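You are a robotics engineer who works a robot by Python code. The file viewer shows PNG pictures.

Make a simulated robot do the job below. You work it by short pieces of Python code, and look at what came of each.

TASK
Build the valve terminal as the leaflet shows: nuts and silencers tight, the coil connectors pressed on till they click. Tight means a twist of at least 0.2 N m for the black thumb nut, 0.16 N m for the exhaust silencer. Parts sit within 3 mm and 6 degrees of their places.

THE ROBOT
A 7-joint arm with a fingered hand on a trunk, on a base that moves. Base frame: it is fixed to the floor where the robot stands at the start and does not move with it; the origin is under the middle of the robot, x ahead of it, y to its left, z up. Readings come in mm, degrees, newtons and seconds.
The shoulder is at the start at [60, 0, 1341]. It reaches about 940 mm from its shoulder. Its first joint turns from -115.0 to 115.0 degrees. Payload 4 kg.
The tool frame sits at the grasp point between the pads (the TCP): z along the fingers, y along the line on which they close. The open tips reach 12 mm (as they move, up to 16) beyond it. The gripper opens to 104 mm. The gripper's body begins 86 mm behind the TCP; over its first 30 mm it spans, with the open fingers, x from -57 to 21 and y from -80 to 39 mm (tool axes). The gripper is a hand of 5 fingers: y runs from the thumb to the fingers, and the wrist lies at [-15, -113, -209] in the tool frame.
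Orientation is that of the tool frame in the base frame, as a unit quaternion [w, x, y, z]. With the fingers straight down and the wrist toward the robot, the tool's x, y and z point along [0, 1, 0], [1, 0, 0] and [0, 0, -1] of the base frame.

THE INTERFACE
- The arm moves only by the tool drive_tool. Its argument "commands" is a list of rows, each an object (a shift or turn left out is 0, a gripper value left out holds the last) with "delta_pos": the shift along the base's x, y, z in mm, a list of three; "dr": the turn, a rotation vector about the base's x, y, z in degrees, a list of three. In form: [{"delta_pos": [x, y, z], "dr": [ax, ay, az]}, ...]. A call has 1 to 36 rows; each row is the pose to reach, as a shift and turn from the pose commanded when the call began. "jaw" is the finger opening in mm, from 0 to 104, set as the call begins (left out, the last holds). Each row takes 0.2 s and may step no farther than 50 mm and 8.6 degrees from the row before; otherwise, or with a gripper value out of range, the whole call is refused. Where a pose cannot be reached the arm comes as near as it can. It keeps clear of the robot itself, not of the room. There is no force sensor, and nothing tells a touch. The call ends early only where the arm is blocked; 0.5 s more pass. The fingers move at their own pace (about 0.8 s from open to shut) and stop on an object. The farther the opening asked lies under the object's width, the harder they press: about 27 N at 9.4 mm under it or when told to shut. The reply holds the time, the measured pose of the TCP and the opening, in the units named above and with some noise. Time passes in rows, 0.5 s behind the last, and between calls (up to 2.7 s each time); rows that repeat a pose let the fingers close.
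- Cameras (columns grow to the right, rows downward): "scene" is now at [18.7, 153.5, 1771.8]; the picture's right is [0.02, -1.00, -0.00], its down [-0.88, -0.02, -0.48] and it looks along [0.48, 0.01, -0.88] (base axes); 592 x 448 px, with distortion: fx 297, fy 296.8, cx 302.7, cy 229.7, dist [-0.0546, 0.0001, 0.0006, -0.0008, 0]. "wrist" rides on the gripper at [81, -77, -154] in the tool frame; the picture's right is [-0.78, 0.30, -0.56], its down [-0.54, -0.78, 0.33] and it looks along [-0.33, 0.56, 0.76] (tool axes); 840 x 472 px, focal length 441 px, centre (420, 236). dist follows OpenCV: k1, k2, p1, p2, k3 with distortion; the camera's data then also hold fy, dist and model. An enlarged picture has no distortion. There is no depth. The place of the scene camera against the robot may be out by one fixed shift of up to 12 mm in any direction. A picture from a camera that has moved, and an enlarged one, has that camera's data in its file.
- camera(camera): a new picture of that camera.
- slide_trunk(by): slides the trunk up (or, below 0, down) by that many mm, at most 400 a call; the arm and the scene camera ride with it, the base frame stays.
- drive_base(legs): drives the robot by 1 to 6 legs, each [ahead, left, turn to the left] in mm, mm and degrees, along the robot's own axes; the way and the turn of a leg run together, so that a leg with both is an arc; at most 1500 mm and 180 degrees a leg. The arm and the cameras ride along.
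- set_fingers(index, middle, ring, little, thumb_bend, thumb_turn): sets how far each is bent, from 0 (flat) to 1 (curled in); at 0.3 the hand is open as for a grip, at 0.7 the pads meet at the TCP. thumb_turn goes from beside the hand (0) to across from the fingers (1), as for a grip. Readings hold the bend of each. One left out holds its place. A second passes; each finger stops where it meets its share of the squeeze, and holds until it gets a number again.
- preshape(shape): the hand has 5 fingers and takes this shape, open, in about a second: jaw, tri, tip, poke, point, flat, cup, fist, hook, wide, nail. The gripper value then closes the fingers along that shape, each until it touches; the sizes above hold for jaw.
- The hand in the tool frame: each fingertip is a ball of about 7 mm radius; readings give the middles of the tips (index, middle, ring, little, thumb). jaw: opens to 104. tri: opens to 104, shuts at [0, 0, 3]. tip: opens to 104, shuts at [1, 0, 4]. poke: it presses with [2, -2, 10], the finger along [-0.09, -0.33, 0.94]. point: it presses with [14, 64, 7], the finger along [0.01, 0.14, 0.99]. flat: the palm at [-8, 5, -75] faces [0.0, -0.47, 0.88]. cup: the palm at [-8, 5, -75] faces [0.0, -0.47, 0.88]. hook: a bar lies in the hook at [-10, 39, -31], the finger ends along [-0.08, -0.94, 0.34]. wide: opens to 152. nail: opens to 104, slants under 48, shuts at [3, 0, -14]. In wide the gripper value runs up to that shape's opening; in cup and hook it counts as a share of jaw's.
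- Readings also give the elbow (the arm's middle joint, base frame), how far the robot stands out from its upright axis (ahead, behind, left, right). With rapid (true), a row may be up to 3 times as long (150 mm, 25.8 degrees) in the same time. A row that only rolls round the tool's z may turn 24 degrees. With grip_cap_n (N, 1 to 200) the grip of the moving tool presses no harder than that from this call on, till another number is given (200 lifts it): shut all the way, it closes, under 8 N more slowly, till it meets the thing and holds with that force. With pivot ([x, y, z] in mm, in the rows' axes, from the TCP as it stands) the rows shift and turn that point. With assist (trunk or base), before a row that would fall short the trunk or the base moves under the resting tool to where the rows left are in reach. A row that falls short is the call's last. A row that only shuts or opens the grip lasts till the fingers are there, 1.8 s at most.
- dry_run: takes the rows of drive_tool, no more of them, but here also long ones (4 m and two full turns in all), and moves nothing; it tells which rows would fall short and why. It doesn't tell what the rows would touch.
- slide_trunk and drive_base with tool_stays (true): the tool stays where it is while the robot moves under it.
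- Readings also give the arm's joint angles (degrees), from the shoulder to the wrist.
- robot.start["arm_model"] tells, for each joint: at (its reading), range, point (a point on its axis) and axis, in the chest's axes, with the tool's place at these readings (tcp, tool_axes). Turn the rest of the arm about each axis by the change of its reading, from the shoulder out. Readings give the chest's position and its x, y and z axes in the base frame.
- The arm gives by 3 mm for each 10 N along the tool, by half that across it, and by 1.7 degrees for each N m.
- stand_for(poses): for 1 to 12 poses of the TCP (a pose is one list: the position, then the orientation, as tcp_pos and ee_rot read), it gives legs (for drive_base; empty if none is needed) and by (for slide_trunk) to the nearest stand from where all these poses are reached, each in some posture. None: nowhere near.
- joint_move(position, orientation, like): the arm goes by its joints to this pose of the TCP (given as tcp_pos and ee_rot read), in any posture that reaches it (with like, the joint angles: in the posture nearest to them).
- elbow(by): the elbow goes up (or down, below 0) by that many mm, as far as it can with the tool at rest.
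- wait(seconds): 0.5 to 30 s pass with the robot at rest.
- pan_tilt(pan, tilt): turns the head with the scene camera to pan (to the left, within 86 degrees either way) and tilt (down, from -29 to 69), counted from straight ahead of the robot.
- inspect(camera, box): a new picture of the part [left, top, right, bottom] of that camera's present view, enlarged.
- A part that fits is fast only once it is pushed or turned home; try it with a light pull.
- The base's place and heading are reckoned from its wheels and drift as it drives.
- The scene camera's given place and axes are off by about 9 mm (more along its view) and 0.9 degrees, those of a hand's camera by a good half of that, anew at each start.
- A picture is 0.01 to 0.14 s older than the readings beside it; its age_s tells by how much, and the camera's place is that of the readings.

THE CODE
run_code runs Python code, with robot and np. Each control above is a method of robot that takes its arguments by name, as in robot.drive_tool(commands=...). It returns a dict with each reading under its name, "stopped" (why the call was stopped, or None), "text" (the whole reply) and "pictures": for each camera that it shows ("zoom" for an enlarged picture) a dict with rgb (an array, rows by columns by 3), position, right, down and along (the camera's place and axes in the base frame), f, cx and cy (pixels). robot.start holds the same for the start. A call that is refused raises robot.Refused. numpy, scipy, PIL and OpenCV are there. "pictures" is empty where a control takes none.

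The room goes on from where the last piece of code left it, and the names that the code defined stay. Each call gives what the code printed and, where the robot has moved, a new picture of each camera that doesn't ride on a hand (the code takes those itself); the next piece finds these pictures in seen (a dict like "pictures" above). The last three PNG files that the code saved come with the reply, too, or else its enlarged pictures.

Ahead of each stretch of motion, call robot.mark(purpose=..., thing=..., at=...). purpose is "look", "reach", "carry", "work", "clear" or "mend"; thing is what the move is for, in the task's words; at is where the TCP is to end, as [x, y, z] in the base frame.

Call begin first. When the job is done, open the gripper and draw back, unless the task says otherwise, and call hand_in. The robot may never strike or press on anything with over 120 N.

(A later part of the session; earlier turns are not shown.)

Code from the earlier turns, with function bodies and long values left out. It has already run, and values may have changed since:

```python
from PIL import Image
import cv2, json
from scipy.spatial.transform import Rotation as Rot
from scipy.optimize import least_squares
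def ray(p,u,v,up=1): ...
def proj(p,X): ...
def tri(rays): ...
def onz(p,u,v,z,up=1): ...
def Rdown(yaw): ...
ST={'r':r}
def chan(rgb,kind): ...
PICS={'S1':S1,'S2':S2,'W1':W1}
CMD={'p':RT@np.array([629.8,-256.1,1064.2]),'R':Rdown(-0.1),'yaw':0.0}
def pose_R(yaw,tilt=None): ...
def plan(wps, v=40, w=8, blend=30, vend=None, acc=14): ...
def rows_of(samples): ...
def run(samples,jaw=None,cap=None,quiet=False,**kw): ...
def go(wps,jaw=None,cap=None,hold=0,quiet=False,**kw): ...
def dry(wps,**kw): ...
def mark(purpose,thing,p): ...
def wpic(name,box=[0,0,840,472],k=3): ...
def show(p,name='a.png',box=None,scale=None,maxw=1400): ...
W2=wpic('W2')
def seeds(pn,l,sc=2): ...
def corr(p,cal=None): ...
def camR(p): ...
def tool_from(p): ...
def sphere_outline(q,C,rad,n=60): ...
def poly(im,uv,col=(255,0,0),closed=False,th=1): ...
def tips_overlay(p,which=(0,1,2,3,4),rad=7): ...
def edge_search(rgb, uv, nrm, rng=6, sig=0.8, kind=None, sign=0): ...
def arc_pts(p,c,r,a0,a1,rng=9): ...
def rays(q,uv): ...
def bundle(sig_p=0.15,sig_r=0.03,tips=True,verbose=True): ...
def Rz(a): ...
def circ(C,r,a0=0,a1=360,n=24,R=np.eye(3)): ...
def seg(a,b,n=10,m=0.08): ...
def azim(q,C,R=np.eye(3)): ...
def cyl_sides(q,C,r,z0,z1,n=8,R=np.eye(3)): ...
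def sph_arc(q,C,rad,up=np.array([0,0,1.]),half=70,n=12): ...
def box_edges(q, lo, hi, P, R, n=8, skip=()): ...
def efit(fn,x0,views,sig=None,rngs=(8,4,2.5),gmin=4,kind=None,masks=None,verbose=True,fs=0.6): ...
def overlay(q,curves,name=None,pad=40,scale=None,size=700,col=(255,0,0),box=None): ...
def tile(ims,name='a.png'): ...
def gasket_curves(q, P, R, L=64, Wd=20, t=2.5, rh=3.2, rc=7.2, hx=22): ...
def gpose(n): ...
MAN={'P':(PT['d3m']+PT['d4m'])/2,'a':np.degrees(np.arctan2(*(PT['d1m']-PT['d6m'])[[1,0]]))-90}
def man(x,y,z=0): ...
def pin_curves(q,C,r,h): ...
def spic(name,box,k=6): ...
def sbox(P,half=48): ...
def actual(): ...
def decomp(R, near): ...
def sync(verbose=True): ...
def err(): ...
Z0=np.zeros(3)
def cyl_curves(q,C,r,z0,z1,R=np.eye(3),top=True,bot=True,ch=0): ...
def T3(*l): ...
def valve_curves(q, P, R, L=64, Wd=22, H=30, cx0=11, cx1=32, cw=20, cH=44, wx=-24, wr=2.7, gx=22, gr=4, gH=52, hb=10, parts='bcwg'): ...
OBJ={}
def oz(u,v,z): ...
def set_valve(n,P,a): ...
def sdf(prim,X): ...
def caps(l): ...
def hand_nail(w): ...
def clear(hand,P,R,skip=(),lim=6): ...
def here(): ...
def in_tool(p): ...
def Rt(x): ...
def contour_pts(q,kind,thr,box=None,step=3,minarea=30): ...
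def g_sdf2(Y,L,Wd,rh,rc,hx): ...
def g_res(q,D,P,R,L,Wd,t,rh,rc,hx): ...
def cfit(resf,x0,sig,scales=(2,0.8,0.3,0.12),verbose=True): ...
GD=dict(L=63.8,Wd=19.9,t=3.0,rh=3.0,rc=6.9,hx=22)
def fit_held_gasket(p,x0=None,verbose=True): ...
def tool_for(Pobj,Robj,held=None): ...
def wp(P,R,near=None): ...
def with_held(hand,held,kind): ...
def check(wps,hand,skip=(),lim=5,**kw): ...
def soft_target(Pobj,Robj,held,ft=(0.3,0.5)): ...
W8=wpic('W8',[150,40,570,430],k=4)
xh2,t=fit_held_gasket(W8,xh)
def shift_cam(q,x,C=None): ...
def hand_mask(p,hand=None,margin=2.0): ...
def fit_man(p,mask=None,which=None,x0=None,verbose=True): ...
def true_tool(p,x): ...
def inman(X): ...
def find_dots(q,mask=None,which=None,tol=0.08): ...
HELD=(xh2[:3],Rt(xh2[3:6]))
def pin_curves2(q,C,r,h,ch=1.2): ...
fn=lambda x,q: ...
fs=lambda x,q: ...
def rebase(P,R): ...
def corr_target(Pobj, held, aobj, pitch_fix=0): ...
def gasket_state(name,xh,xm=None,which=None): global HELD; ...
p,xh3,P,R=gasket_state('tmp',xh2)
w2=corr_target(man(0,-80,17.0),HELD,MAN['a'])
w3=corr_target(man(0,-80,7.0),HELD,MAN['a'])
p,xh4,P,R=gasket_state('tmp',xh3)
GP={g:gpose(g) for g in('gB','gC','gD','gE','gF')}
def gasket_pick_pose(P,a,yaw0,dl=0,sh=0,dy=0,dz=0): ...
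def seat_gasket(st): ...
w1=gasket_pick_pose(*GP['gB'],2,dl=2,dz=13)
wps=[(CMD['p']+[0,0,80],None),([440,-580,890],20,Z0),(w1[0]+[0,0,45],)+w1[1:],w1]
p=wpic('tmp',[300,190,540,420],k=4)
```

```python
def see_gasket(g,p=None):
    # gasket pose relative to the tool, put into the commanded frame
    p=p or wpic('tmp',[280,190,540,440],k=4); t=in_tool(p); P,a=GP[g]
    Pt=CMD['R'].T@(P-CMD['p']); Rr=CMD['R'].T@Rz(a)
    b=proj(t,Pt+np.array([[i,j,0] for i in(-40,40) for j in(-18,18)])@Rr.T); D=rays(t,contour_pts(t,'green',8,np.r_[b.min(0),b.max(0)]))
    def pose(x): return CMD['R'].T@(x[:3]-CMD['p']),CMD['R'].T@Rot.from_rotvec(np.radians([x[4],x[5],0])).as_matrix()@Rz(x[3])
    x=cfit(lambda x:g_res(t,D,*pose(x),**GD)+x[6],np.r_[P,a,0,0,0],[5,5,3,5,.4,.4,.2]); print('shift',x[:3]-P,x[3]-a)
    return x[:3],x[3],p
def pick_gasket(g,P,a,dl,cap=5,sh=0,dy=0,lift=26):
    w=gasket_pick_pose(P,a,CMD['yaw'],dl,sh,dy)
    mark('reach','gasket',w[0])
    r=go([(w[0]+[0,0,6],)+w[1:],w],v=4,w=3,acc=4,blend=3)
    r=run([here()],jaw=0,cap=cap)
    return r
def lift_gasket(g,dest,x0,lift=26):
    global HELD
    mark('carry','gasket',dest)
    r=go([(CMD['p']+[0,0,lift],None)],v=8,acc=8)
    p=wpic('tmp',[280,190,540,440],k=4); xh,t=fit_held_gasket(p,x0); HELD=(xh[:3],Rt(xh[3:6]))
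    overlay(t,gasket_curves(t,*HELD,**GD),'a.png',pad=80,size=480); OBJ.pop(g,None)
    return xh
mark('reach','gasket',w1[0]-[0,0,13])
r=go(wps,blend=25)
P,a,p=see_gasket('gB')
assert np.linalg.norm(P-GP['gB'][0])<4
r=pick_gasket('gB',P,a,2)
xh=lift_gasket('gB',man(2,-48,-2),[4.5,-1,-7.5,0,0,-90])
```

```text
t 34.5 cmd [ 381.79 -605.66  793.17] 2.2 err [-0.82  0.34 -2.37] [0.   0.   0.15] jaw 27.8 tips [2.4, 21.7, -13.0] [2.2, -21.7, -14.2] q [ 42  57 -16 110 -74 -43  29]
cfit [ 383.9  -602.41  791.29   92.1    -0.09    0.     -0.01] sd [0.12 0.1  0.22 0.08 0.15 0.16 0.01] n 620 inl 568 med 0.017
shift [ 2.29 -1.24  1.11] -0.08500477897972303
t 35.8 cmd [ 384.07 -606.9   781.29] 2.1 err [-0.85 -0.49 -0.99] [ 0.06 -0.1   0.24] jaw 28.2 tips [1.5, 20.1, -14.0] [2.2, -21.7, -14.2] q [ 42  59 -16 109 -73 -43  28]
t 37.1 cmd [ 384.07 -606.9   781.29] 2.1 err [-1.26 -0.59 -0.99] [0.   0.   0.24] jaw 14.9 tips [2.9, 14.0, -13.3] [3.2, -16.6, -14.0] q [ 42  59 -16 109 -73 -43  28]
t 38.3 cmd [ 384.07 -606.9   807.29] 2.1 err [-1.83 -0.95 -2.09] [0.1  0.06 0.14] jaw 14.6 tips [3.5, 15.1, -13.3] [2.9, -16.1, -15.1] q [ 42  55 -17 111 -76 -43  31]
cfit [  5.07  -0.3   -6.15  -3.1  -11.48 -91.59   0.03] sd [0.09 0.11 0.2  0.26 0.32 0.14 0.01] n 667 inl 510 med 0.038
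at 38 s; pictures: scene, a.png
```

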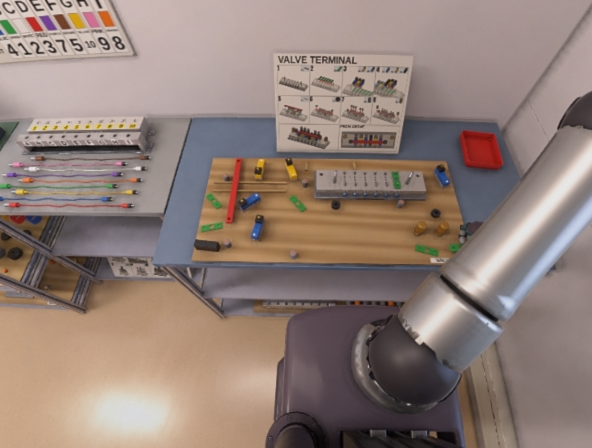

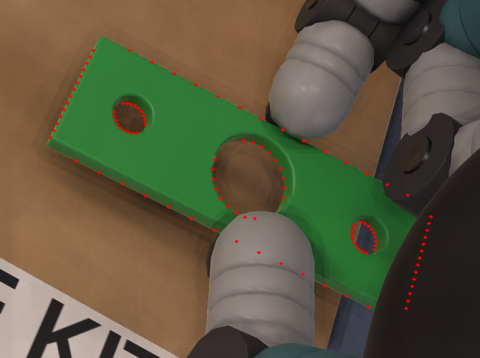

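```python
def gasket_state(name,xh,which=None):
    global HELD
    p=wpic(name,[250,40,570,430],k=4)
    xh,t=fit_held_gasket(p,xh); HELD=(xh[:3],Rt(xh[3:6]))
    P0,R0=tool_from(p); x0=np.r_[(CMD['p']-P0)*0.7,0,0,0]
    xm=fit_man(p,hand_mask(p,hand_nail(15)),which,x0=x0)
    if xm is None: show(p,'a.png',scale=0.5); raise RuntimeError('no dots')
    P,R=true_tool(p,xm); Pg,Rgk=P+R@HELD[0],R@HELD[1]
    hs=sorted([inman(Pg+Rgk@[s,0,0]) for s in(22,-22)],key=lambda h:-h[0])
    print('tool-cmd',P-CMD['p'],'holes',hs[0],hs[1])
    return p,xh,P,R,np.array(hs)
def obj_R(held,yaw):
    # level pose of a symmetric part that needs the tool nearest to yaw
    best=None
    for k in(0,180):
        Ro=Rz(MAN['a']+k); y,_=decomp(Ro@held[1].T,yaw)
        if best is None or abs(y-yaw)<best[0]: best=(abs(y-yaw),Ro)
    return best[1]
def soft_target(Pobj,Robj,held,ft=(0.5,0.85),near=90):
    P,R=tool_for(Pobj,Robj,held); yaw,tl=decomp(R,near); tl=tl*np.array([ft[0],ft[1],0]); R=pose_R(yaw,tl)
    return (Pobj-R@held[0],yaw,tl)
def carry_gasket(st,via,zs=897):
    Ro=obj_R(HELD,90); w1=soft_target(man(0,112-32*st,19.5),Ro,HELD); w2=soft_target(man(0,112-32*st,6),Ro,HELD)
    print(w1,clear(hand_nail(15),w2[0],pose_R(*w2[1:]),lim=6),clear(hand_nail(28),w2[0],pose_R(*w2[1:]),lim=6))
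    wps=via+[(np.r_[w1[0][:2],zs],)+w1[1:],w1]
    c=check(wps,with_held(hand_nail(15),HELD,'g'),blend=22,v=30,acc=10); d=dry(wps); print(d)
    assert c>2 and 'every row' in d
    return go(wps,blend=22,v=30,acc=10)
def insert_gasket(st,P,R,h=6.0):
    rebase(P,R)
    w2=corr_target(man(0,112-32*st,17.0),HELD,MAN['a']); w3=corr_target(man(0,112-32*st,h),HELD,MAN['a'])
    c=clear(hand_nail(15),w3[0],pose_R(*w3[1:]),lim=5); print(c); assert all(a[2]>0.5 for a in c)
    return go([w2,w3],v=2.5,w=3,acc=3,blend=0.5)
r=carry_gasket(5,[(CMD['p']+[5,5,70],CMD['yaw']+10)])
p,xh,P,R,hs=gasket_state('tmp',xh); show(p,'a.png',scale=0.45)
```

```text
(array([ 604.62, -406.07,  837.16]), np.float64(92.04653230451511), array([1.55, 9.76, 0.  ])) [('man', 'idxD', 5.7), ('pins', 'thP', 4.8), ('g6', 'thD', 5.4)] [('man', 'idxD', 5.6), ('g6', 'thD', 3.7)]
rows 17 clearance {('pins', 'held'): (3.3, (605, -406, 837, 92))}
every row is in reach

t 42.3 cmd [ 604.62 -406.07  837.16] 92.0 err [-1.08 -1.03 -1.06] [ 0.15 -0.1   0.24] jaw 14.7 tips [3.5, 15.1, -13.3] [1.8, -15.7, -14.1] q [  13   74  -13   50 -138  -83   56]
cfit [ 39.02 -40.19 -75.05   7.47  23.89 -56.22   2.68] sd [0.19 0.18 0.37 0.3  0.19 0.11 0.03] n 1017 inl 169 med 0.917
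man [ 2.49 -0.31  0.03  0.01 -0.03  0.01] sd [0.03 0.05 0.09 0.04 0.12 0.02] n 11 rms 0.02 size [1. 1.]
tool-cmd [-0.39 -0.02  0.23] holes [ -6.9  -75.05  82.43] [-35.52 -98.71 106.03]
at 42 s; pictures: scene, a.png
```

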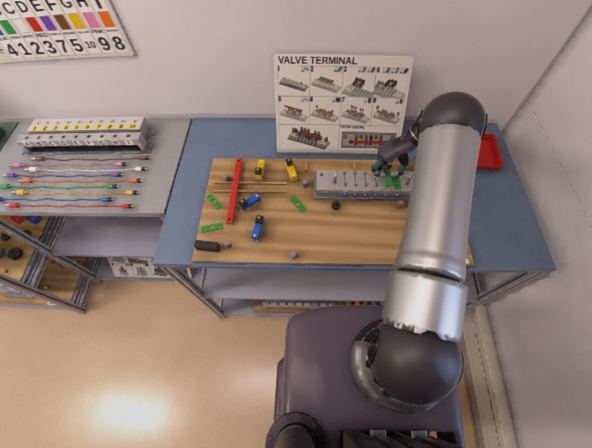

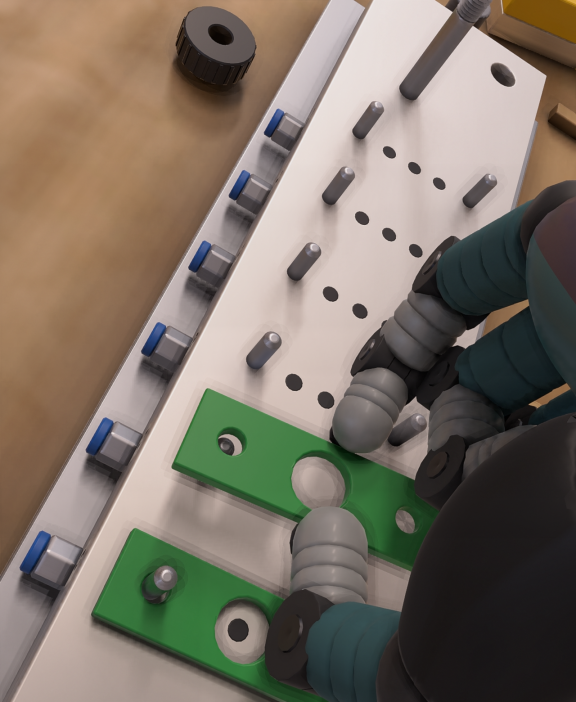

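```python
def fit_held_gasket(p,x0=None,verbose=True):
    t=in_tool(p); x0=[5,-0.5,-6.8,-3,-9,-90] if x0 is None else list(x0[:6])
    b=proj(t,np.array(x0[:3])+np.array([[i,j,0] for i in(-38,38) for j in(-16,16)])); 
    pts=contour_pts(t,'green',8,np.r_[b.min(0),b.max(0)]); D=rays(t,pts)
    D=D[g_res(t,D,np.array(x0[:3]),Rt(x0[3:6]),**GD)<4]
    x=cfit(lambda x:g_res(t,D,x[:3],Rt(x[3:6]),**GD)+x[6],x0+[0],[3,3,3,6,8,6,.2],scales=(1,0.5,0.25,0.12),verbose=verbose)
    return x,t
p,xh,P,R,hs=gasket_state('tmp',[5.07,-0.3,-6.15,-3.1,-11.48,-91.59])
t=in_tool(p); overlay(t,gasket_curves(t,*HELD,**GD),'a.png',pad=40,size=600)
```

```text
cfit [  4.76  -0.55  -6.43  -2.29 -14.69 -89.62   0.1 ] sd [0.08 0.1  0.19 0.27 0.31 0.14 0.01] n 651 inl 515 med 0.030
man [ 2.49 -0.31  0.04  0.01 -0.03  0.01] sd [0.03 0.05 0.09 0.04 0.12 0.02] n 11 rms 0.02 size [1. 1.]
tool-cmd [-0.39 -0.02  0.23] holes [ 21.83 -47.5   21.92] [-21.96 -49.08  17.98]
at 42 s; pictures: a.png
```

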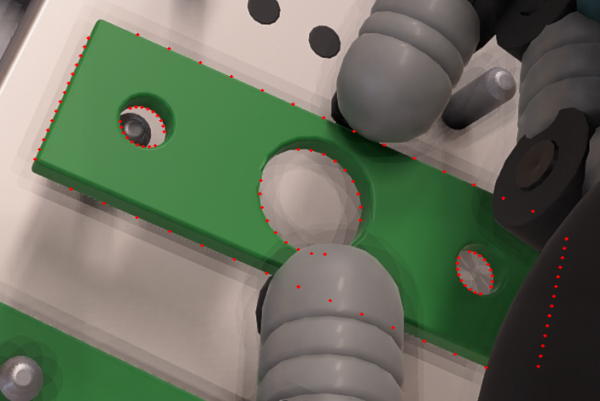

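```python
def insert_gasket(st,P,R,h=6.0,pf=0):
    rebase(P,R)
    w2=corr_target(man(0,112-32*st,17.3),HELD,MAN['a'],pf); w3=corr_target(man(0,112-32*st,h),HELD,MAN['a'],pf)
    c=clear(hand_nail(15),w3[0],pose_R(*w3[1:]),lim=5); print(c); assert all(a[2]>0.5 for a in c)
    s=plan([w2],v=3,w=3,acc=4); last=s[-1]; n=5
    e=np.r_[w3[0],w3[1],w3[2]]; s+=[last+(e-last)*u for u in(0.08,0.22,0.42,0.65,0.87,1.0)]
    return run(s)
r=insert_gasket(5,P,R,pf=1.5)
p,xh,P,R,hs=gasket_state('tmp',xh); show(p,'a.png',box=[200,700,1300,1500],scale=0.5)
```

```text
rebase [-0.39 -0.02  0.23] 0.15 [-0.18 -0.2  -0.  ]
[]
t 44.2 cmd [ 604.12 -405.94  823.35] 90.1 err [-1.09 -0.27 -2.45] [-0.25  0.5   0.21] jaw 14.7 tips [3.5, 15.1, -13.3] [1.8, -15.7, -14.1] q [  13   77  -13   48 -137  -84   59]
cfit [  4.56  -0.29  -5.9   -2.57 -14.33 -89.55   0.05] sd [0.09 0.12 0.22 0.29 0.35 0.16 0.02] n 714 inl 466 med 0.039
man [ 1.9   0.46 -0.06  0.   -0.    0.08] sd [0.04 0.11 0.16 0.06 0.11 0.02] n 10 rms 0.03 size [1. 1.]
tool-cmd [ 0.3   0.11 -0.41] holes [ 22.43 -47.56   6.13] [-21.52 -47.75   3.98]
at 44 s; pictures: scene, a.png
```

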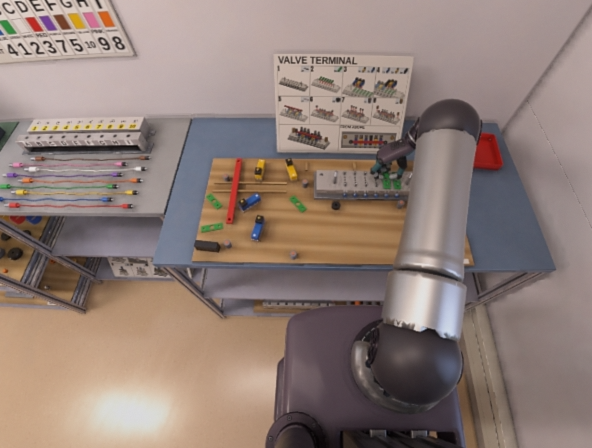

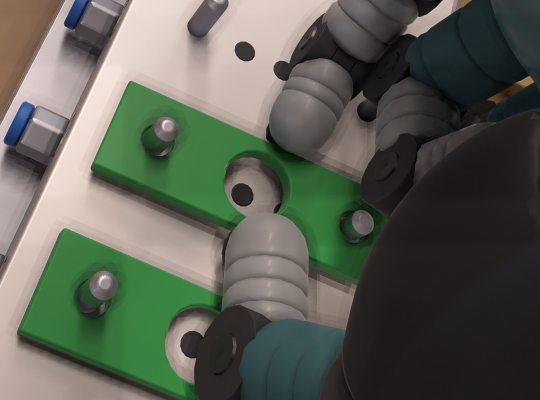

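```python
def release_gasket(st):
    mark('clear','gasket',CMD['p']+[0,0,70]); run([here()],jaw=28,quiet=True); seat_gasket(st)
def fetch_gasket(g,y0,dl,via,dest,cap=5):
    w1=gasket_pick_pose(*GP[g],y0,dl=dl,dz=13)
    wps=via+[(w1[0]+[0,0,50],)+w1[1:],w1]
    c=check(wps,hand_nail(28),blend=25); d=dry(wps); print(d); assert c>1.5 and 'every row' in d
    mark('reach','gasket',w1[0]-[0,0,13])
    go(wps,blend=25)
    P,a,p=see_gasket(g)
    assert np.linalg.norm(P-GP[g][0])<5
    pick_gasket(g,P,a,dl,cap=cap)
    return lift_gasket(g,dest,[3+dl,-0.5,-6.8,-3,-8,-90])
release_gasket(5)
xh=fetch_gasket('gC',-15,-2,[(CMD['p']+[0,0,75],None),([470,-470,890],20,Z0)],man(0,-16,-2))
```

```text
rows 19 clearance {}
every row is in reach

t 50.2 cmd [ 379.29 -509.63  793.26] -15.4 err [-1.65 -0.51 -0.96] [0.49 0.32 0.15] jaw 27.8 tips [1.9, 20.8, -12.5] [2.0, -22.2, -14.9] q [ 24  55 -18 128 -34 -45  19]
cfit [ 381.01 -511.01  791.66   74.55   -0.2    -0.27    0.01] sd [0.09 0.15 0.25 0.09 0.18 0.18 0.01] n 607 inl 521 med 0.024
shift [ 1.59 -1.86  1.4 ] -0.009049509848807702
t 51.3 cmd [ 380.88 -511.49  781.66] -15.4 err [-2.12  0.32  0.14] [0.49 0.32 0.16] jaw 28.1 tips [2.3, 21.2, -13.9] [2.0, -22.2, -14.9] q [ 24  57 -17 127 -33 -46  18]
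t 52.6 cmd [ 380.88 -511.49  781.66] -15.4 err [-2.43 -0.19  0.84] [0.49 0.32 0.16] jaw 14.8 tips [3.0, 13.9, -12.6] [3.0, -16.7, -15.9] q [ 24  57 -17 127 -33 -46  18]
t 54.1 cmd [ 380.88 -511.49  807.66] -15.4 err [-2.27  0.07 -1.06] [0.45 0.42 0.16] jaw 14.0 tips [3.0, 13.9, -12.6] [3.9, -16.2, -13.6] q [ 25  52 -18 129 -36 -43  20]
cfit [  0.68  -0.32  -6.32  -2.13 -11.51 -92.4    0.01] sd [0.11 0.12 0.23 0.27 0.33 0.15 0.02] n 605 inl 467 med 0.031
at 54 s; pictures: scene, a.png
```

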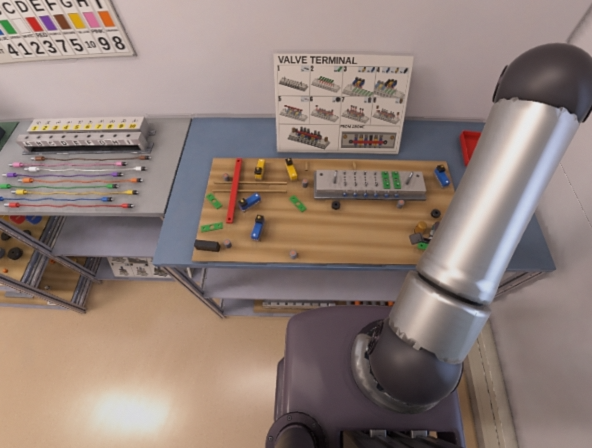

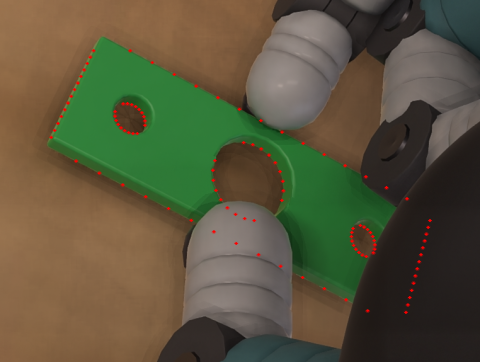

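```python
def place_gasket(st,via,xh):
    carry_gasket(st,via)
    p,xh,P,R,hs=gasket_state('tmp',xh)
    assert np.abs(hs[:,:2]-[[22,112-32*st],[-22,112-32*st]]).max()<4 and hs[:,2].min()>15.3
    pitch=np.degrees(np.arcsin((hs[0,2]-hs[1,2])/44))
    insert_gasket(st,P,R,pf=float(np.clip(pitch-2.5,-3,3)) if abs(pitch-2.5)>1.5 else 0)
    p,xh,P,R,hs=gasket_state('tmp',xh); show(p,'a.png',box=[200,700,1300,1500],scale=0.45)
    return hs
hs=place_gasket(4,[(CMD['p']+[0,5,72],CMD['yaw']+10)],xh)
```

```text
(array([ 600.01, -374.15,  837.73]), np.float64(92.85711434731971), array([ 1.06,  9.79, -0.  ])) [('g5', 'thD', 5.8)] [('g5', 'thD', 4.1)]
rows 19 clearance {('pins', 'held'): (3.3, (600, -374, 838, 93))}
every row is in reach

t 58.4 cmd [ 600.01 -374.15  837.73] 92.9 err [-2.73  1.4  -0.43] [-0.32  0.11  0.19] jaw 14.5 tips [3.7, 14.0, -13.9] [3.9, -16.2, -13.6] q [  11   72  -11   54 -139  -80   57]
cfit [  0.79  -0.7   -7.22  -3.81 -13.59 -90.64   0.1 ] sd [0.1  0.11 0.21 0.31 0.34 0.15 0.02] n 594 inl 458 med 0.031
man [ 2.28 -0.39  0.93 -0.03  0.03  0.01] sd [0.05 0.07 0.17 0.08 0.2  0.03] n 6 rms 0.04 size [1. 1.]
tool-cmd [0.34 0.69 0.13] holes [ 22.36 -15.01  21.94] [-21.53 -16.27  19.15]
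rebase [0.34 0.69 0.13] 0.13 [ 0.23  0.13 -0.  ]
[]
t 60.2 cmd [ 599.95 -373.81  823.32] 91.4 err [-0.51  0.57 -0.62] [-0.19  0.19 -0.24] jaw 14.5 tips [3.7, 14.0, -13.9] [3.9, -16.2, -13.6] q [  11   74  -11   54 -138  -79   58]
cfit [  0.68  -0.59  -7.    -3.91 -13.75 -90.64   0.05] sd [0.1  0.12 0.23 0.32 0.37 0.16 0.02] n 621 inl 420 med 0.035
man [ 1.22 -1.47  0.51  0.01 -0.01  0.04] sd [0.14 0.32 0.52 0.16 0.2  0.05] n 5 rms 0.02 size [1. 1.]
tool-cmd [0.33 0.21 0.08] holes [ 22.37 -15.8    7.27] [-21.54 -15.59   4.41]
at 60 s; pictures: scene, a.png
```

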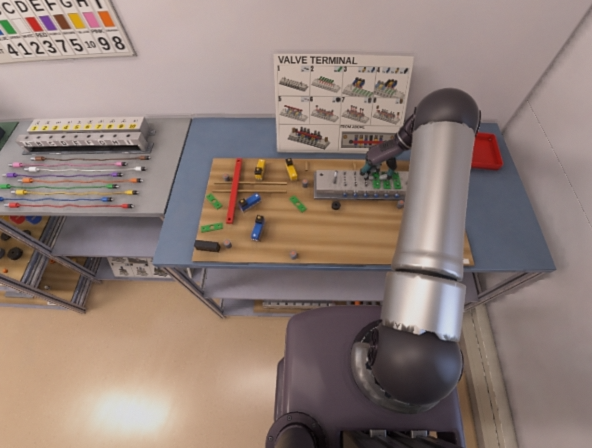

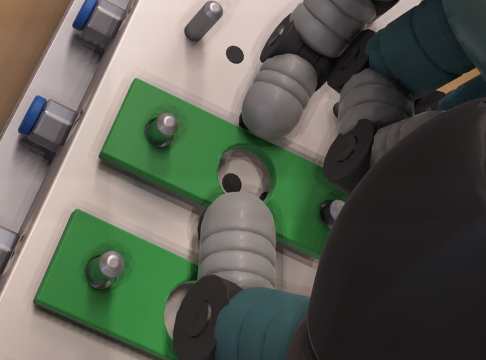

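```python
RM=Rz(MAN['a'])
MV={k:shift_cam(corr(PICS[k]),fit_man(PICS[k],hand_mask(PICS[k],hand_nail(15)) if k=='W8' else None,verbose=False)) for k in('W1','W2','W3','W8')}
for k,h in(('W1',None),('W2',hand_nail(31.6)),('W3',hand_nail(31.6)),('W8',hand_nail(15))): MV[k]['mask']=hand_mask(PICS[k],h)
def port_curves(q,x0,y0,r): return [circ(man(x0,s*y0,0),r,0,340,18) for s in(1,-1)]
xp=efit(lambda x,q:port_curves(q,*x),[20,152,5.5],[MV['W1'],MV['W2'],MV['W8']],rngs=(6,3))
def top_edges(q,xf,xb,yl,n=40): return [seg(man(xf,-yl,0),man(xf,yl,0),n,0.02),seg(man(xb,-yl,0),man(xb,yl,0),n,0.02),seg(man(xf,yl,0),man(xb,yl,0),12),seg(man(xf,-yl,0),man(xb,-yl,0),12)]
print([inman(onz(MV['W1'],*u,MAN['P'][2])) for u in((1053,502),(975,657))])
xe=efit(lambda x,q:top_edges(q,*x),[-41,35,165],[MV['W1'],MV['W2'],MV['W3'],MV['W8']],rngs=(10,5,3))
RX=RM@np.array([[0,0,-1.],[0,1,0],[1,0,0]])  # local z = toward the robot
X,e=tri([ray(MV['W1'],617,497),ray(MV['W2'],996,408)]);print(inman(X),e)
def ring_res(q,D,xe_,zc,r,th):
    o=inman(q['position']); d=D@RM; xs=xe_+np.linspace(0,th,5)
    Y=o+d[:,None,:]*((xs[None,:]-o[0])/d[:,0:1])[...,None]
    yy=(Y[...,1]-80)%32; yy=np.minimum(yy,32-yy)
    return (np.hypot(yy,Y[...,2]-zc)-r).min(1)
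def ring_curves(q,xe_,zc,r,th):
    out=[]
    for i in range(6):
        C=man(xe_,80-32*i,zc); a=azim(q,C,RX); front=(RX.T@(q['position']-C))[2]>0
        out+=[circ(C,r,a+100,a+260,12,RX) if front else circ(C,r,a-75,a+75,12,RX)]+cyl_sides(q,C,r,-th+0.3,-0.3,3,RX)
    return out
xr=efit(lambda x,q:ring_curves(q,*x),[inman(X)[0],inman(X)[2],5,3],[MV['W1'],MV['W2'],MV['W3'],MV['W8']],rngs=(8,4,2.5),kind='blue')
tile([overlay(MV[k],ring_curves(MV[k],*xr)+top_edges(MV[k],*xe)+port_curves(0,*xp),size=750,pad=20) for k in('W2','W8')])
```

```text
fit [ 19.76 151.82   5.57] sd [0.06 0.05 0.04] n,inl,med [(18, 18, 0.11), (18, 18, 0.18), (7, 4, 0.72)]
[array([  36.93, -167.32,    0.  ]), array([ -37.87, -168.09,    0.  ])]
fit [-41.48  37.8  167.89] sd [0.02 0.02 0.05] n,inl,med [(49, 47, 0.05), (40, 36, 0.04), (32, 24, 0.12), (39, 27, 0.24)]
[-46.45 -47.35 -17.53] [np.float64(0.699860940710639), np.float64(0.6998609407108067)]
fit [-48.66 -15.91   4.72  22.09] sd [ 0.01  0.02  0.01 47.17] n,inl,med [(108, 108, 0.2), (108, 108, 0.18), (108, 105, 0.25), (107, 58, 0.91)]
at 60 s; pictures: a.png
```

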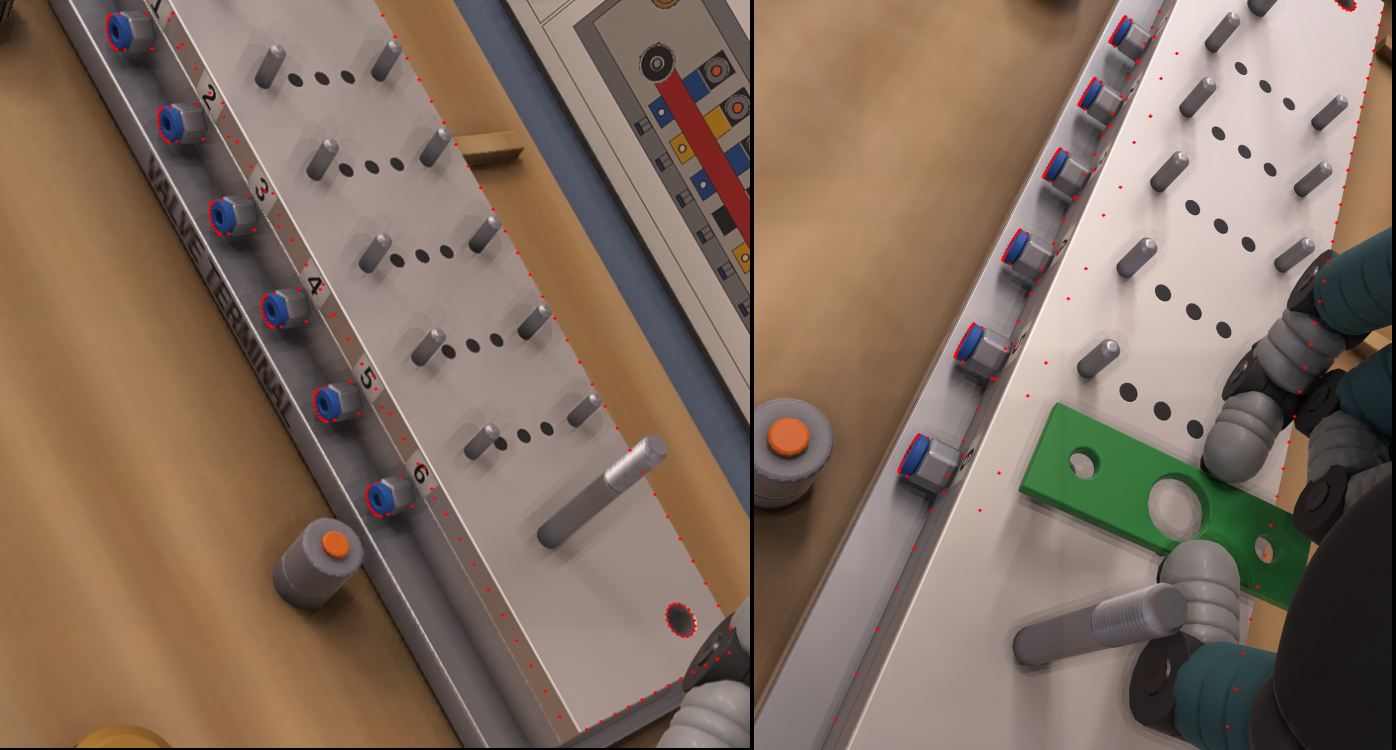

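```python
def ring_rays(q,lim=3.0,par=(-48.7,-16,4.8,3)):
    c=np.vstack([proj(q,circ(man(-47,80-32*i,-16),12,n=8,R=RX)) for i in range(6)])
    pts=contour_pts(q,'blue',45,np.r_[c.min(0),c.max(0)],step=2)
    if len(pts)==0: return np.zeros((0,2))
    return pts[np.abs(ring_res(q,rays(q,pts),*par))<lim]
RP={k:ring_rays(MV[k],1.5) for k in MV}
xr=cfit(lambda x:np.concatenate([ring_res(MV[k],rays(MV[k],RP[k]),*x) for k in MV]),[-48.7,-16,4.8,3],[2]*4,scales=(.5,.25,.12))
RING=tuple(xr)
def solid_mask(q,prims,margin=1.5):
    H,W=q['rgb'].shape[:2]; m=np.zeros((H,W),np.uint8)
    for k,C,a,h in prims:
        Rr=Rz(a) if np.isscalar(a) else a
        if k=='box': X=np.array([[i,j,l] for i in(-1,1) for j in(-1,1) for l in(-1,1)])*(np.array(h)+margin)
        else: X=np.vstack([circ(np.array([0,0,s*(h[1]+margin)]),h[0]+margin,n=17) for s in(-1,1)])
        X=X@Rr.T+C
        if ((X-q['position'])@q['along']).min()<10: continue
        cv2.fillConvexPoly(m,cv2.convexHull(proj(q,X).astype(np.int32)),1)
    return m>0
PINS_FREE=set(range(1,7)); STUD_H=[2,36]
def man_curves(q):
    out=[]
    for i in PINS_FREE:
        for xx in(22,-22):
            C=man(xx,112-32*i,0); a=azim(q,C); out+=cyl_sides(q,C,2.47,4.5,12.3,6)+[circ(C+[0,0,14],1.3,a+130,a+230,5)]
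    for s in(1,-1):
        C=man(-12,112*s,0); a=azim(q,C); out+=cyl_sides(q,C,3.87,*STUD_H,12)+[circ(C,3.87,a-60,a+60,8)]
        if STUD_H[1]>35: out+=[circ(C+[0,0,56.2],2.97,a-80,a+80,8)]
    out+=port_curves(q,20,152,5.55)+top_edges(q,-38,37.85,167.9)[1:]
    return out
def fit_man2(p,mask=None,x0=None,verbose=True,rngs=(10,5,2.5),dots=True):
    q0=dict(corr(p)); q0['mask']=mask; x=np.zeros(6) if x0 is None else np.array(x0,float); xp=x.copy()
    H,W=q0['rgb'].shape[:2]; rs=q0['f']/1762; rp=ring_rays(shift_cam(q0,x),3.0,RING)
    for it,rng in enumerate(rngs):
        rng=max(2.5,rng*rs); q=shift_cam(q0,x); cs_=man_curves(q); X=np.vstack(cs_); nr=[]
        for c in cs_:
            tg=np.gradient(proj(q,c),axis=0); tg/=np.linalg.norm(tg,axis=1)[:,None]+1e-9; nr.append(np.stack([tg[:,1],-tg[:,0]],1))
        nr=np.vstack(nr); uv=proj(q,X)
        ok=(uv[:,0]>rng+2)&(uv[:,0]<W-rng-3)&(uv[:,1]>rng+2)&(uv[:,1]<H-rng-3)&((X-q['position'])@q['along']>20)
        if mask is not None: ii=np.where(ok)[0]; ok[ii]=~mask[uv[ii,1].astype(int),uv[ii,0].astype(int)]
        X,uv,nr=X[ok],uv[ok],nr[ok]
        if len(X)>2:
            off,g=edge_search(q['rgb'],uv,nr,rng); ok=(g>4)&(np.abs(off)<rng-0.6); X,tg_,nr=X[ok],(uv+off[:,None]*nr)[ok],nr[ok]
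        else: tg_=uv
        d=find_dots(q,mask) if dots else []; Xd=np.array([a[0] for a in d]).reshape(-1,3);ud=np.array([a[1] for a in d]).reshape(-1,2)
        def parts(x):
            q=shift_cam(q0,x); return ((proj(q,X)-tg_)*nr).sum(1) if len(X) else np.zeros(0),(proj(q,Xd)-ud).ravel() if len(d) else np.zeros(0),ring_res(q,rays(q,rp),*RING)
        sc=[4,2,1][min(it,2)]
        def f(x):
            a,b,c=parts(x); ro=lambda e:np.sign(e)*np.sqrt(np.log1p(e*e))
            return np.r_[ro(a/(0.6*sc))*0.7,ro(b/(0.4*sc))*2.5,ro(c/(0.15*sc))*0.4,(x-xp)/np.array([2,2,2,.3,.3,.4])]
        s=least_squares(f,x,x_scale='jac',max_nfev=30);x=s.x
    a,b,c=parts(x)
    if verbose: print('man2',x,'sd',np.sqrt(np.diag(np.linalg.inv(s.jac.T@s.jac))),'edges %d/%d'%((np.abs(a)<1).sum(),len(a)),'dots',len(d),'ring %d/%d'%((np.abs(c)<.25).sum(),len(c)))
    return x
def gasket_mask(p): return solid_mask(in_tool(p),[('box',HELD[0],HELD[1],(32,10,1.5))])
p=PICS['tmp']; m=hand_mask(p,hand_nail(15))|gasket_mask(p)
xx=fit_man2(p,m,np.r_[(CMD['p']-tool_from(p)[0]),0,0,0],dots=False)
xx=fit_man2(p,m,np.r_[(CMD['p']-tool_from(p)[0]),0,0,0])
_=fit_man2(W8,MV['W8']['mask'],[1.5,-1,0,0,0,0],dots=False)
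_=fit_man2(W2,MV['W2']['mask'],dots=False)
```

```text
cfit [-48.81 -15.86   4.57   2.59] sd [0.01 0.02 0.01 0.01] n 1025 inl 708 med 0.118
man2 [ 0.82 -2.63  1.58 -0.09 -0.02 -0.08] sd [0.02 0.09 0.16 0.04 0.04 0.01] edges 109/132 dots 0 ring 20/147
man2 [ 1.04 -1.91  1.13 -0.12  0.08 -0.01] sd [0.01 0.04 0.07 0.03 0.04 0.  ] edges 104/125 dots 5 ring 37/147
man2 [ 2.09 -1.88  0.57 -0.04 -0.08  0.01] sd [0.01 0.03 0.06 0.03 0.04 0.01] edges 191/203 dots 0 ring 112/326
man2 [ 0.15  0.17 -0.32 -0.01 -0.01  0.05] sd [0.08 0.06 0.1  0.05 0.06 0.03] edges 237/260 dots 0 ring 249/262
at 60 s; pictures: none, as the robot has not moved
```

```python
q=MV['W8']; rp=ring_rays(q,3,RING); e=ring_res(q,rays(q,rp),*RING)
c=proj(q,man(-47,-80,-16))[0]; x0,y0=int(c[0]-70),int(c[1]-70); im=cv2.resize(q['rgb'][y0:y0+140,x0:x0+140],None,fx=4,fy=4,interpolation=cv2.INTER_CUBIC)
for u,ee in zip(rp,e): cv2.circle(im,(int((u[0]-x0+.5)*4),int((u[1]-y0+.5)*4)),2,(0,255,0) if abs(ee)<.25 else ((255,0,0) if ee>0 else (255,255,0)),-1)
Image.fromarray(im).save('a.png'); print(np.percentile(e,[5,25,50,75,95]))
_rr=ring_rays
ring_rays=lambda q,*a:np.zeros((0,2))
xx=fit_man2(p,m,np.r_[(CMD['p']-tool_from(p)[0]),0,0,0],dots=False)
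xx=fit_man2(p,m,np.r_[(CMD['p']-tool_from(p)[0]),0,0,0])
_=fit_man2(W8,MV['W8']['mask'],[1.5,-1,0,0,0,0],dots=False)
_=fit_man2(W2,MV['W2']['mask'],dots=False)
```

```text
[-1.74 -0.31  0.23  0.75  1.12]
man2 [ 1.11 -1.8   0.63  0.06 -0.02  0.01] sd [0.04 0.1  0.17 0.05 0.07 0.02] edges 112/128 dots 0 ring 0/0
man2 [ 1.19 -1.58  0.67 -0.01 -0.07  0.04] sd [0.04 0.09 0.13 0.03 0.06 0.02] edges 107/128 dots 5 ring 0/0
man2 [ 2.18 -1.73  0.45 -0.02 -0.11  0.04] sd [0.02 0.04 0.06 0.03 0.05 0.01] edges 194/202 dots 0 ring 0/0
man2 [ 0.12  0.14 -0.33 -0.03 -0.09  0.03] sd [0.11 0.07 0.12 0.05 0.08 0.04] edges 240/260 dots 0 ring 0/0
at 60 s; pictures: a.png
```

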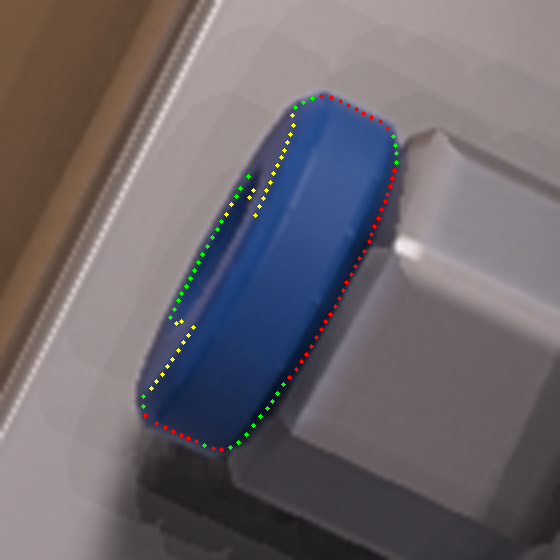

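```python
def fit_man2(p,mask=None,x0=None,verbose=True,rngs=(12,6,2.5),dots=True,zs=0.4):
    q0=dict(corr(p)); q0['mask']=mask; x=np.zeros(6) if x0 is None else np.array(x0,float); xp=x.copy()
    H,W=q0['rgb'].shape[:2]; rs=q0['f']/1762
    for it,rng in enumerate(rngs):
        rng=max(2.5,rng*rs); q=shift_cam(q0,x); cs_=man_curves(q); X=np.vstack(cs_); nr=[]
        for c in cs_:
            tg=np.gradient(proj(q,c),axis=0); tg/=np.linalg.norm(tg,axis=1)[:,None]+1e-9; nr.append(np.stack([tg[:,1],-tg[:,0]],1))
        nr=np.vstack(nr); uv=proj(q,X)
        ok=(uv[:,0]>rng+2)&(uv[:,0]<W-rng-3)&(uv[:,1]>rng+2)&(uv[:,1]<H-rng-3)&((X-q['position'])@q['along']>20)
        if mask is not None: ii=np.where(ok)[0]; ok[ii]=~mask[uv[ii,1].astype(int),uv[ii,0].astype(int)]
        X,uv,nr=X[ok],uv[ok],nr[ok]
        if len(X)>2:
            off,g=edge_search(q['rgb'],uv,nr,rng); ok=(g>4)&(np.abs(off)<rng-0.6); X,tg_,nr=X[ok],(uv+off[:,None]*nr)[ok],nr[ok]
        else: tg_=uv
        d=find_dots(q,mask) if dots else []; Xd=np.array([a[0] for a in d]).reshape(-1,3);ud=np.array([a[1] for a in d]).reshape(-1,2)
        def parts(x):
            q=shift_cam(q0,x); return ((proj(q,X)-tg_)*nr).sum(1) if len(X) else np.zeros(0),(proj(q,Xd)-ud).ravel() if len(d) else np.zeros(0)
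        sc=[4,2,1][min(it,2)]
        def f(x):
            a,b=parts(x); ro=lambda e:np.sign(e)*np.sqrt(np.log1p(e*e))
            return np.r_[ro(a/(0.6*sc))*0.45,ro(b/(0.4*sc))*2.5,(x-xp)/np.array([2,2,zs,.06,.06,.08])]
        s=least_squares(f,x,x_scale='jac',max_nfev=30);x=s.x
    a,b=parts(x); ST['manfit']=(X[np.abs(a)<1],X[np.abs(a)>=1]); ST['man_ok']=((np.abs(a)<1).sum(),len(a),len(d))
    if verbose: print('man2',x,'sd',np.sqrt(np.diag(np.linalg.inv(s.jac.T@s.jac)))[:3],'edges %d/%d'%((np.abs(a)<1).sum(),len(a)),'dots',len(d))
    return x
def gasket_state(name,xh,which=None):
    global HELD
    p=wpic(name,[250,40,570,470],k=4)
    xh,t=fit_held_gasket(p,xh); HELD=(xh[:3],Rt(xh[3:6]))
    P0,R0=tool_from(p)
    xm=fit_man2(p,hand_mask(p,hand_nail(15))|gasket_mask(p),np.r_[CMD['p']-P0,0,0,0])
    assert ST['man_ok'][0]>0.6*ST['man_ok'][1] and ST['man_ok'][0]>30
    P,R=true_tool(p,xm); Pg,Rgk=P+R@HELD[0],R@HELD[1]
    hs=sorted([inman(Pg+Rgk@[s,0,0]) for s in(22,-22)],key=lambda h:-h[0])
    print('tool-cmd',P-CMD['p'],'holes',hs[0],hs[1])
    return p,xh,P,R,np.array(hs)
for st in(1,2):
    for dl in(0,3,6):
        h=(np.array([2.7+dl,-0.6,-7]),Rt([-3,-13,-90.5])); w2=soft_target(man(0,112-32*st,6),obj_R(h,90),h); print(st,dl,clear(hand_nail(28),w2[0],pose_R(*w2[1:]),lim=7))
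for dl in(-3,0,3,6):
    w_=gasket_pick_pose(*GP['gE'],134,dl=dl,dz=1); print('gE',dl,clear(hand_nail(28),w_[0],Rdown(w_[1]),('gE',),lim=8))
    w_=gasket_pick_pose(*GP['gF'],13,dl=dl,dz=1); print('gF',dl,clear(hand_nail(28),w_[0],Rdown(w_[1]),('gF',),lim=8))
release_gasket(4)
xh=fetch_gasket('gD',130,-2,[(CMD['p']+[0,0,75],None),([560,-220,900],120,Z0)],man(0,16,-2))
```

```text
1 0 [('man', 'idxD', 5.1), ('studs', 'idxD', 3.7)]
1 3 [('man', 'idxD', 4.5), ('pins', 'thD', 5.9), ('studs', 'idxD', 6.6)]
1 6 [('man', 'idxD', 3.9), ('pins', 'thD', 2.9)]
2 0 [('man', 'idxD', 5.1), ('pins', 'midP', 6.0)]
2 3 [('man', 'idxD', 4.5), ('pins', 'midP', 4.9)]
2 6 [('man', 'idxD', 3.9), ('pins', 'thD', 2.9)]
gE -3 [('rails', 'thP', 2.4)]
gF -3 [('k', 'thP', 5.5)]
gE 0 [('rails', 'thP', 1.1)]
gF 0 [('k', 'thP', 6.4)]
gE 3 [('rails', 'thP', 0.1)]
gF 3 [('k', 'thP', 7.3)]
gE 6 [('rails', 'thP', -0.5)]
gF 6 []
rows 12 clearance {}
every row is in reach

t 65.2 cmd [ 530.58 -133.72  793.26] 130.4 err [-1.84  0.89 -1.56] [-0.24  0.1  -0.13] jaw 27.5 tips [1.6, 21.6, -12.5] [2.5, -22.0, -15.6] q [ -13   70   -3   69 -142  -68   38]
cfit [ 528.71 -135.6   791.24   40.56    0.28   -0.13   -0.07] sd [0.02 0.16 0.23 0.08 0.19 0.13 0.02] n 619 inl 534 med 0.031
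shift [-1.49 -1.56  0.98] 0.13090894751686477
t 66.3 cmd [ 529.09 -135.28  781.24] 130.6 err [-1.92 -0.92 -0.34] [-0.24  0.1  -0.26] jaw 27.6 tips [1.8, 21.3, -14.1] [2.5, -22.0, -15.6] q [ -12   71   -4   68 -142  -67   37]
t 67.4 cmd [ 529.09 -135.28  781.24] 130.6 err [-1.58 -1.13 -0.74] [-0.24  0.1  -0.26] jaw 16.4 tips [2.7, 14.0, -14.4] [3.3, -16.7, -15.0] q [ -12   71   -4   68 -142  -67   37]
t 68.8 cmd [ 529.09 -135.28  807.24] 130.6 err [-1.3  -0.48 -1.74] [-0.24  0.1  -0.26] jaw 14.0 tips [3.2, 13.3, -12.3] [2.5, -16.1, -14.7] q [ -13   68   -4   70 -142  -69   37]
cfit [  0.78  -0.67  -7.75  -0.68  -8.09 -89.58   0.11] sd [0.18 0.19 0.35 0.33 0.36 0.17 0.02] n 579 inl 423 med 0.042
at 69 s; pictures: scene, a.png
```

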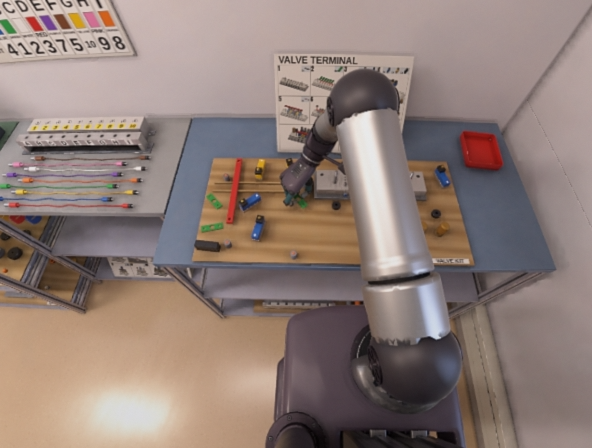

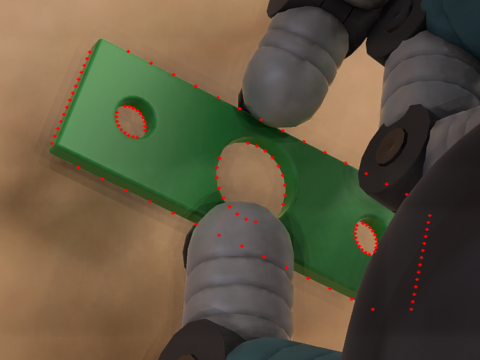

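```python
hs=place_gasket(3,[(np.r_[CMD['p'][:2]+[0,-5],897],CMD['yaw']-10)],xh)
```

```text
(array([ 600.01, -341.71,  836.29]), np.float64(90.04132281532026), array([ 0.34,  6.88, -0.  ])) [('man', 'idxD', 5.2), ('g4', 'thD', 4.3)] [('man', 'idxD', 5.2), ('g4', 'thD', 2.4)]
rows 15 clearance {('pins', 'held'): (3.5, (600, -342, 836, 90))}
every row is in reach

t 72.7 cmd [ 600.01 -341.71  836.29] 90.0 err [-1.15 -1.1  -1.39] [-0.02 -0.11  0.05] jaw 14.2 tips [2.8, 14.1, -14.3] [2.8, -17.1, -14.1] q [   8   69  -12   62 -133  -74   55]
cfit [ -0.25  -0.82  -6.87  -5.64 -11.11 -89.5    0.08] sd [0.12 0.13 0.24 0.34 0.35 0.14 0.02] n 581 inl 463 med 0.028
man2 [ 2.27 -0.54  0.16 -0.01 -0.02 -0.  ] sd [0.04 0.05 0.09] edges 115/134 dots 4
tool-cmd [ 0.78 -1.89 -0.6 ] holes [23.59 13.78 19.62] [-20.28  14.09  16.2 ]
rebase [ 0.78 -1.89 -0.6 ] 0.02 [-0.07 -0.19 -0.  ]
[]
t 74.7 cmd [ 598.88 -341.56  823.82] 90.5 err [-1.9   0.47 -0.22] [-0.02  0.38  0.12] jaw 14.4 tips [2.8, 14.1, -14.3] [2.8, -17.1, -14.1] q [   7   72  -12   59 -133  -76   56]
cfit [ -0.43  -1.1   -7.22  -6.34 -14.66 -89.07   0.05] sd [0.1  0.12 0.22 0.38 0.39 0.16 0.02] n 635 inl 438 med 0.032
man2 [ 1.89 -0.71 -0.38 -0.02 -0.03  0.  ] sd [0.04 0.06 0.11] edges 106/125 dots 3
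tool-cmd [-0.46  0.81 -0.3 ] holes [21.71 16.64  8.2 ] [-22.07  16.44   3.81]
at 75 s; pictures: scene, a.png
```

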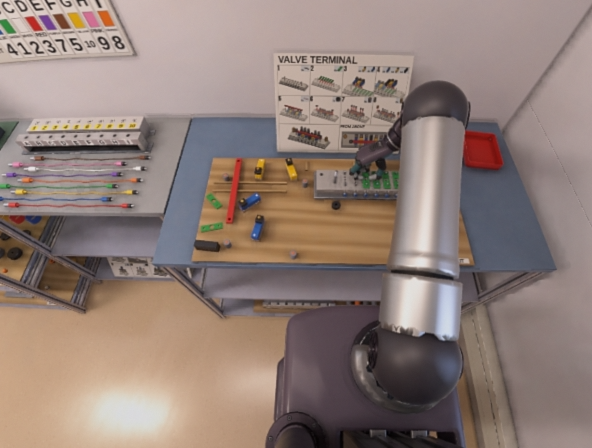

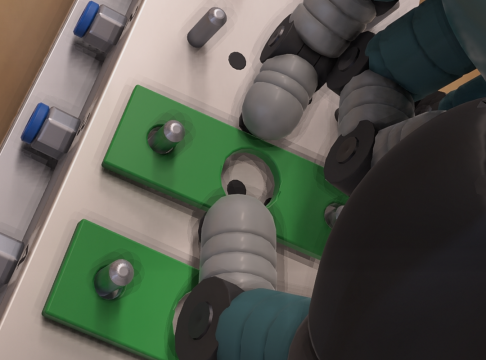

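```python
def fetch_gasket(g,y0,dl,via,dest,cap=5,sh=0):
    w1=gasket_pick_pose(*GP[g],y0,dl=dl,sh=sh,dz=13)
    wps=via+[(w1[0]+[0,0,50],)+w1[1:],w1]
    c=check(wps,hand_nail(28),blend=25); d=dry(wps); print(d); assert c>1.5 and 'every row' in d
    mark('reach','gasket',w1[0]-[0,0,13])
    go(wps,blend=25)
    P,a,p=see_gasket(g)
    assert np.linalg.norm(P-GP[g][0])<6
    pick_gasket(g,P,a,dl,cap=cap,sh=sh)
    return lift_gasket(g,dest,[3+dl,-0.5,-6.8,-3,-8,-90])
w_=gasket_pick_pose(*GP['gF'],13,dl=3); print('gF',dry([(CMD['p']+[0,0,75],None),(w_[0]+[0,0,60],)+w_[1:],w_]))
release_gasket(3)
xh=fetch_gasket('gE',134,-2,[(CMD['p']+[0,0,78],None),([560,-100,900],115,Z0)],man(0,48,-2),sh=-2)
```

```text
gF every row is in reach

rows 18 clearance {}
every row is in reach

t 80.6 cmd [532.94 130.91 793.26] 134.0 err [-2.87  1.95 -1.06] [-0.39  0.42 -0.4 ] jaw 27.8 tips [2.3, 21.6, -13.3] [2.3, -22.1, -14.8] q [ -35   90   -4   23 -139  -78   68]
cfit [530.67 125.61 791.38  44.45   0.31   0.05  -0.03] sd [0.02 0.15 0.22 0.08 0.19 0.13 0.01] n 648 inl 560 med 0.024
shift [-3.3  -3.51  1.12] 0.4659652716831246
t 82.1 cmd [529.62 127.39 781.38] 134.4 err [-1.74  1.88 -0.88] [-0.39  0.42 -0.29] jaw 27.9 tips [2.3, 21.6, -13.3] [2.3, -22.1, -14.8] q [ -35   90   -4   24 -138  -77   66]
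t 83.0 cmd [529.62 127.39 781.38] 134.4 err [-1.69  1.38 -0.78] [-0.39  0.42 -0.29] jaw 16.7 tips [3.0, 12.9, -12.8] [2.9, -18.9, -15.2] q [ -35   90   -4   24 -138  -77   66]
t 84.4 cmd [529.62 127.39 807.38] 134.4 err [-3.75  0.3  -0.98] [-0.38  0.3  -0.29] jaw 14.4 tips [3.9, 14.0, -13.3] [2.4, -16.6, -14.8] q [ -34   85   -1   30 -142  -76   67]
cfit [ -0.73  -0.02  -6.73  -2.6   -9.74 -91.16   0.08] sd [0.13 0.15 0.27 0.3  0.36 0.16 0.02] n 567 inl 439 med 0.047
at 84 s; pictures: scene, a.png
```

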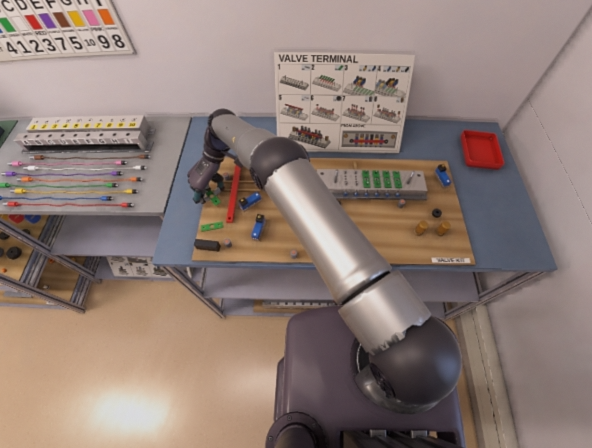

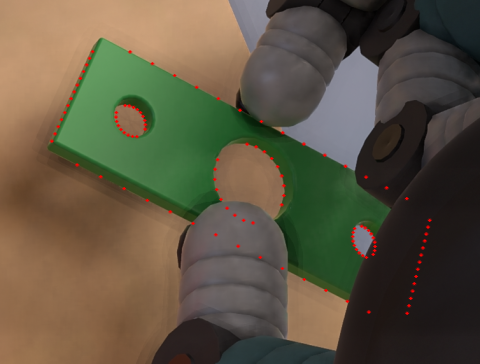

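```python
hs=place_gasket(2,[(np.r_[CMD['p'][:2]+[0,-10],880],CMD['yaw']-4),([570,-180,900],105)],xh)
```

```text
(array([ 598.22, -310.52,  837.53]), np.float64(91.61388743633638), array([1.3 , 8.28, 0.  ])) [('g3', 'thD', 5.6)] [('studs', 'idxP', 4.6), ('g3', 'thD', 3.9)]
rows 22 clearance {('pins', 'held'): (3.4, (598, -311, 838, 92))}
every row is in reach

t 89.8 cmd [ 598.22 -310.52  837.53] 91.6 err [-2.03  1.63 -1.53] [-0.21  0.41 -0.03] jaw 14.4 tips [3.9, 14.0, -13.3] [2.4, -16.6, -14.8] q [   4   69  -11   62 -134  -74   58]
cfit [ -0.59  -0.43  -7.22  -2.26 -12.14 -91.     0.09] sd [0.11 0.12 0.23 0.28 0.34 0.15 0.02] n 577 inl 450 med 0.033
man2 [ 2.83 -0.63  0.63 -0.02 -0.03  0.08] sd [0.07 0.07 0.14] edges 79/87 dots 1
tool-cmd [-1.01  0.88 -0.4 ] holes [20.95 48.5  20.91] [-22.97  48.48  18.28]
rebase [-1.01  0.88 -0.4 ] -0.06 [ 0.01  0.42 -0.  ]
[]
t 91.8 cmd [ 598.23 -310.11  823.53] 91.5 err [-1.26  0.76 -0.53] [-0.2  -0.01  0.06] jaw 14.4 tips [3.9, 14.0, -13.3] [2.4, -16.6, -14.8] q [   4   70  -11   61 -134  -73   58]
cfit [ -0.77  -0.24  -6.84  -2.38 -12.2  -90.98   0.04] sd [0.12 0.13 0.25 0.33 0.37 0.16 0.02] n 617 inl 399 med 0.038
man2 [2.95 0.48 1.16 0.06 0.01 0.04] sd [0.06 0.06 0.11] edges 80/94 dots 1
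tool-cmd [0.37 0.56 0.93] holes [22.44 48.78  7.9 ] [-21.47  48.7    5.17]
at 92 s; pictures: scene, a.png
```

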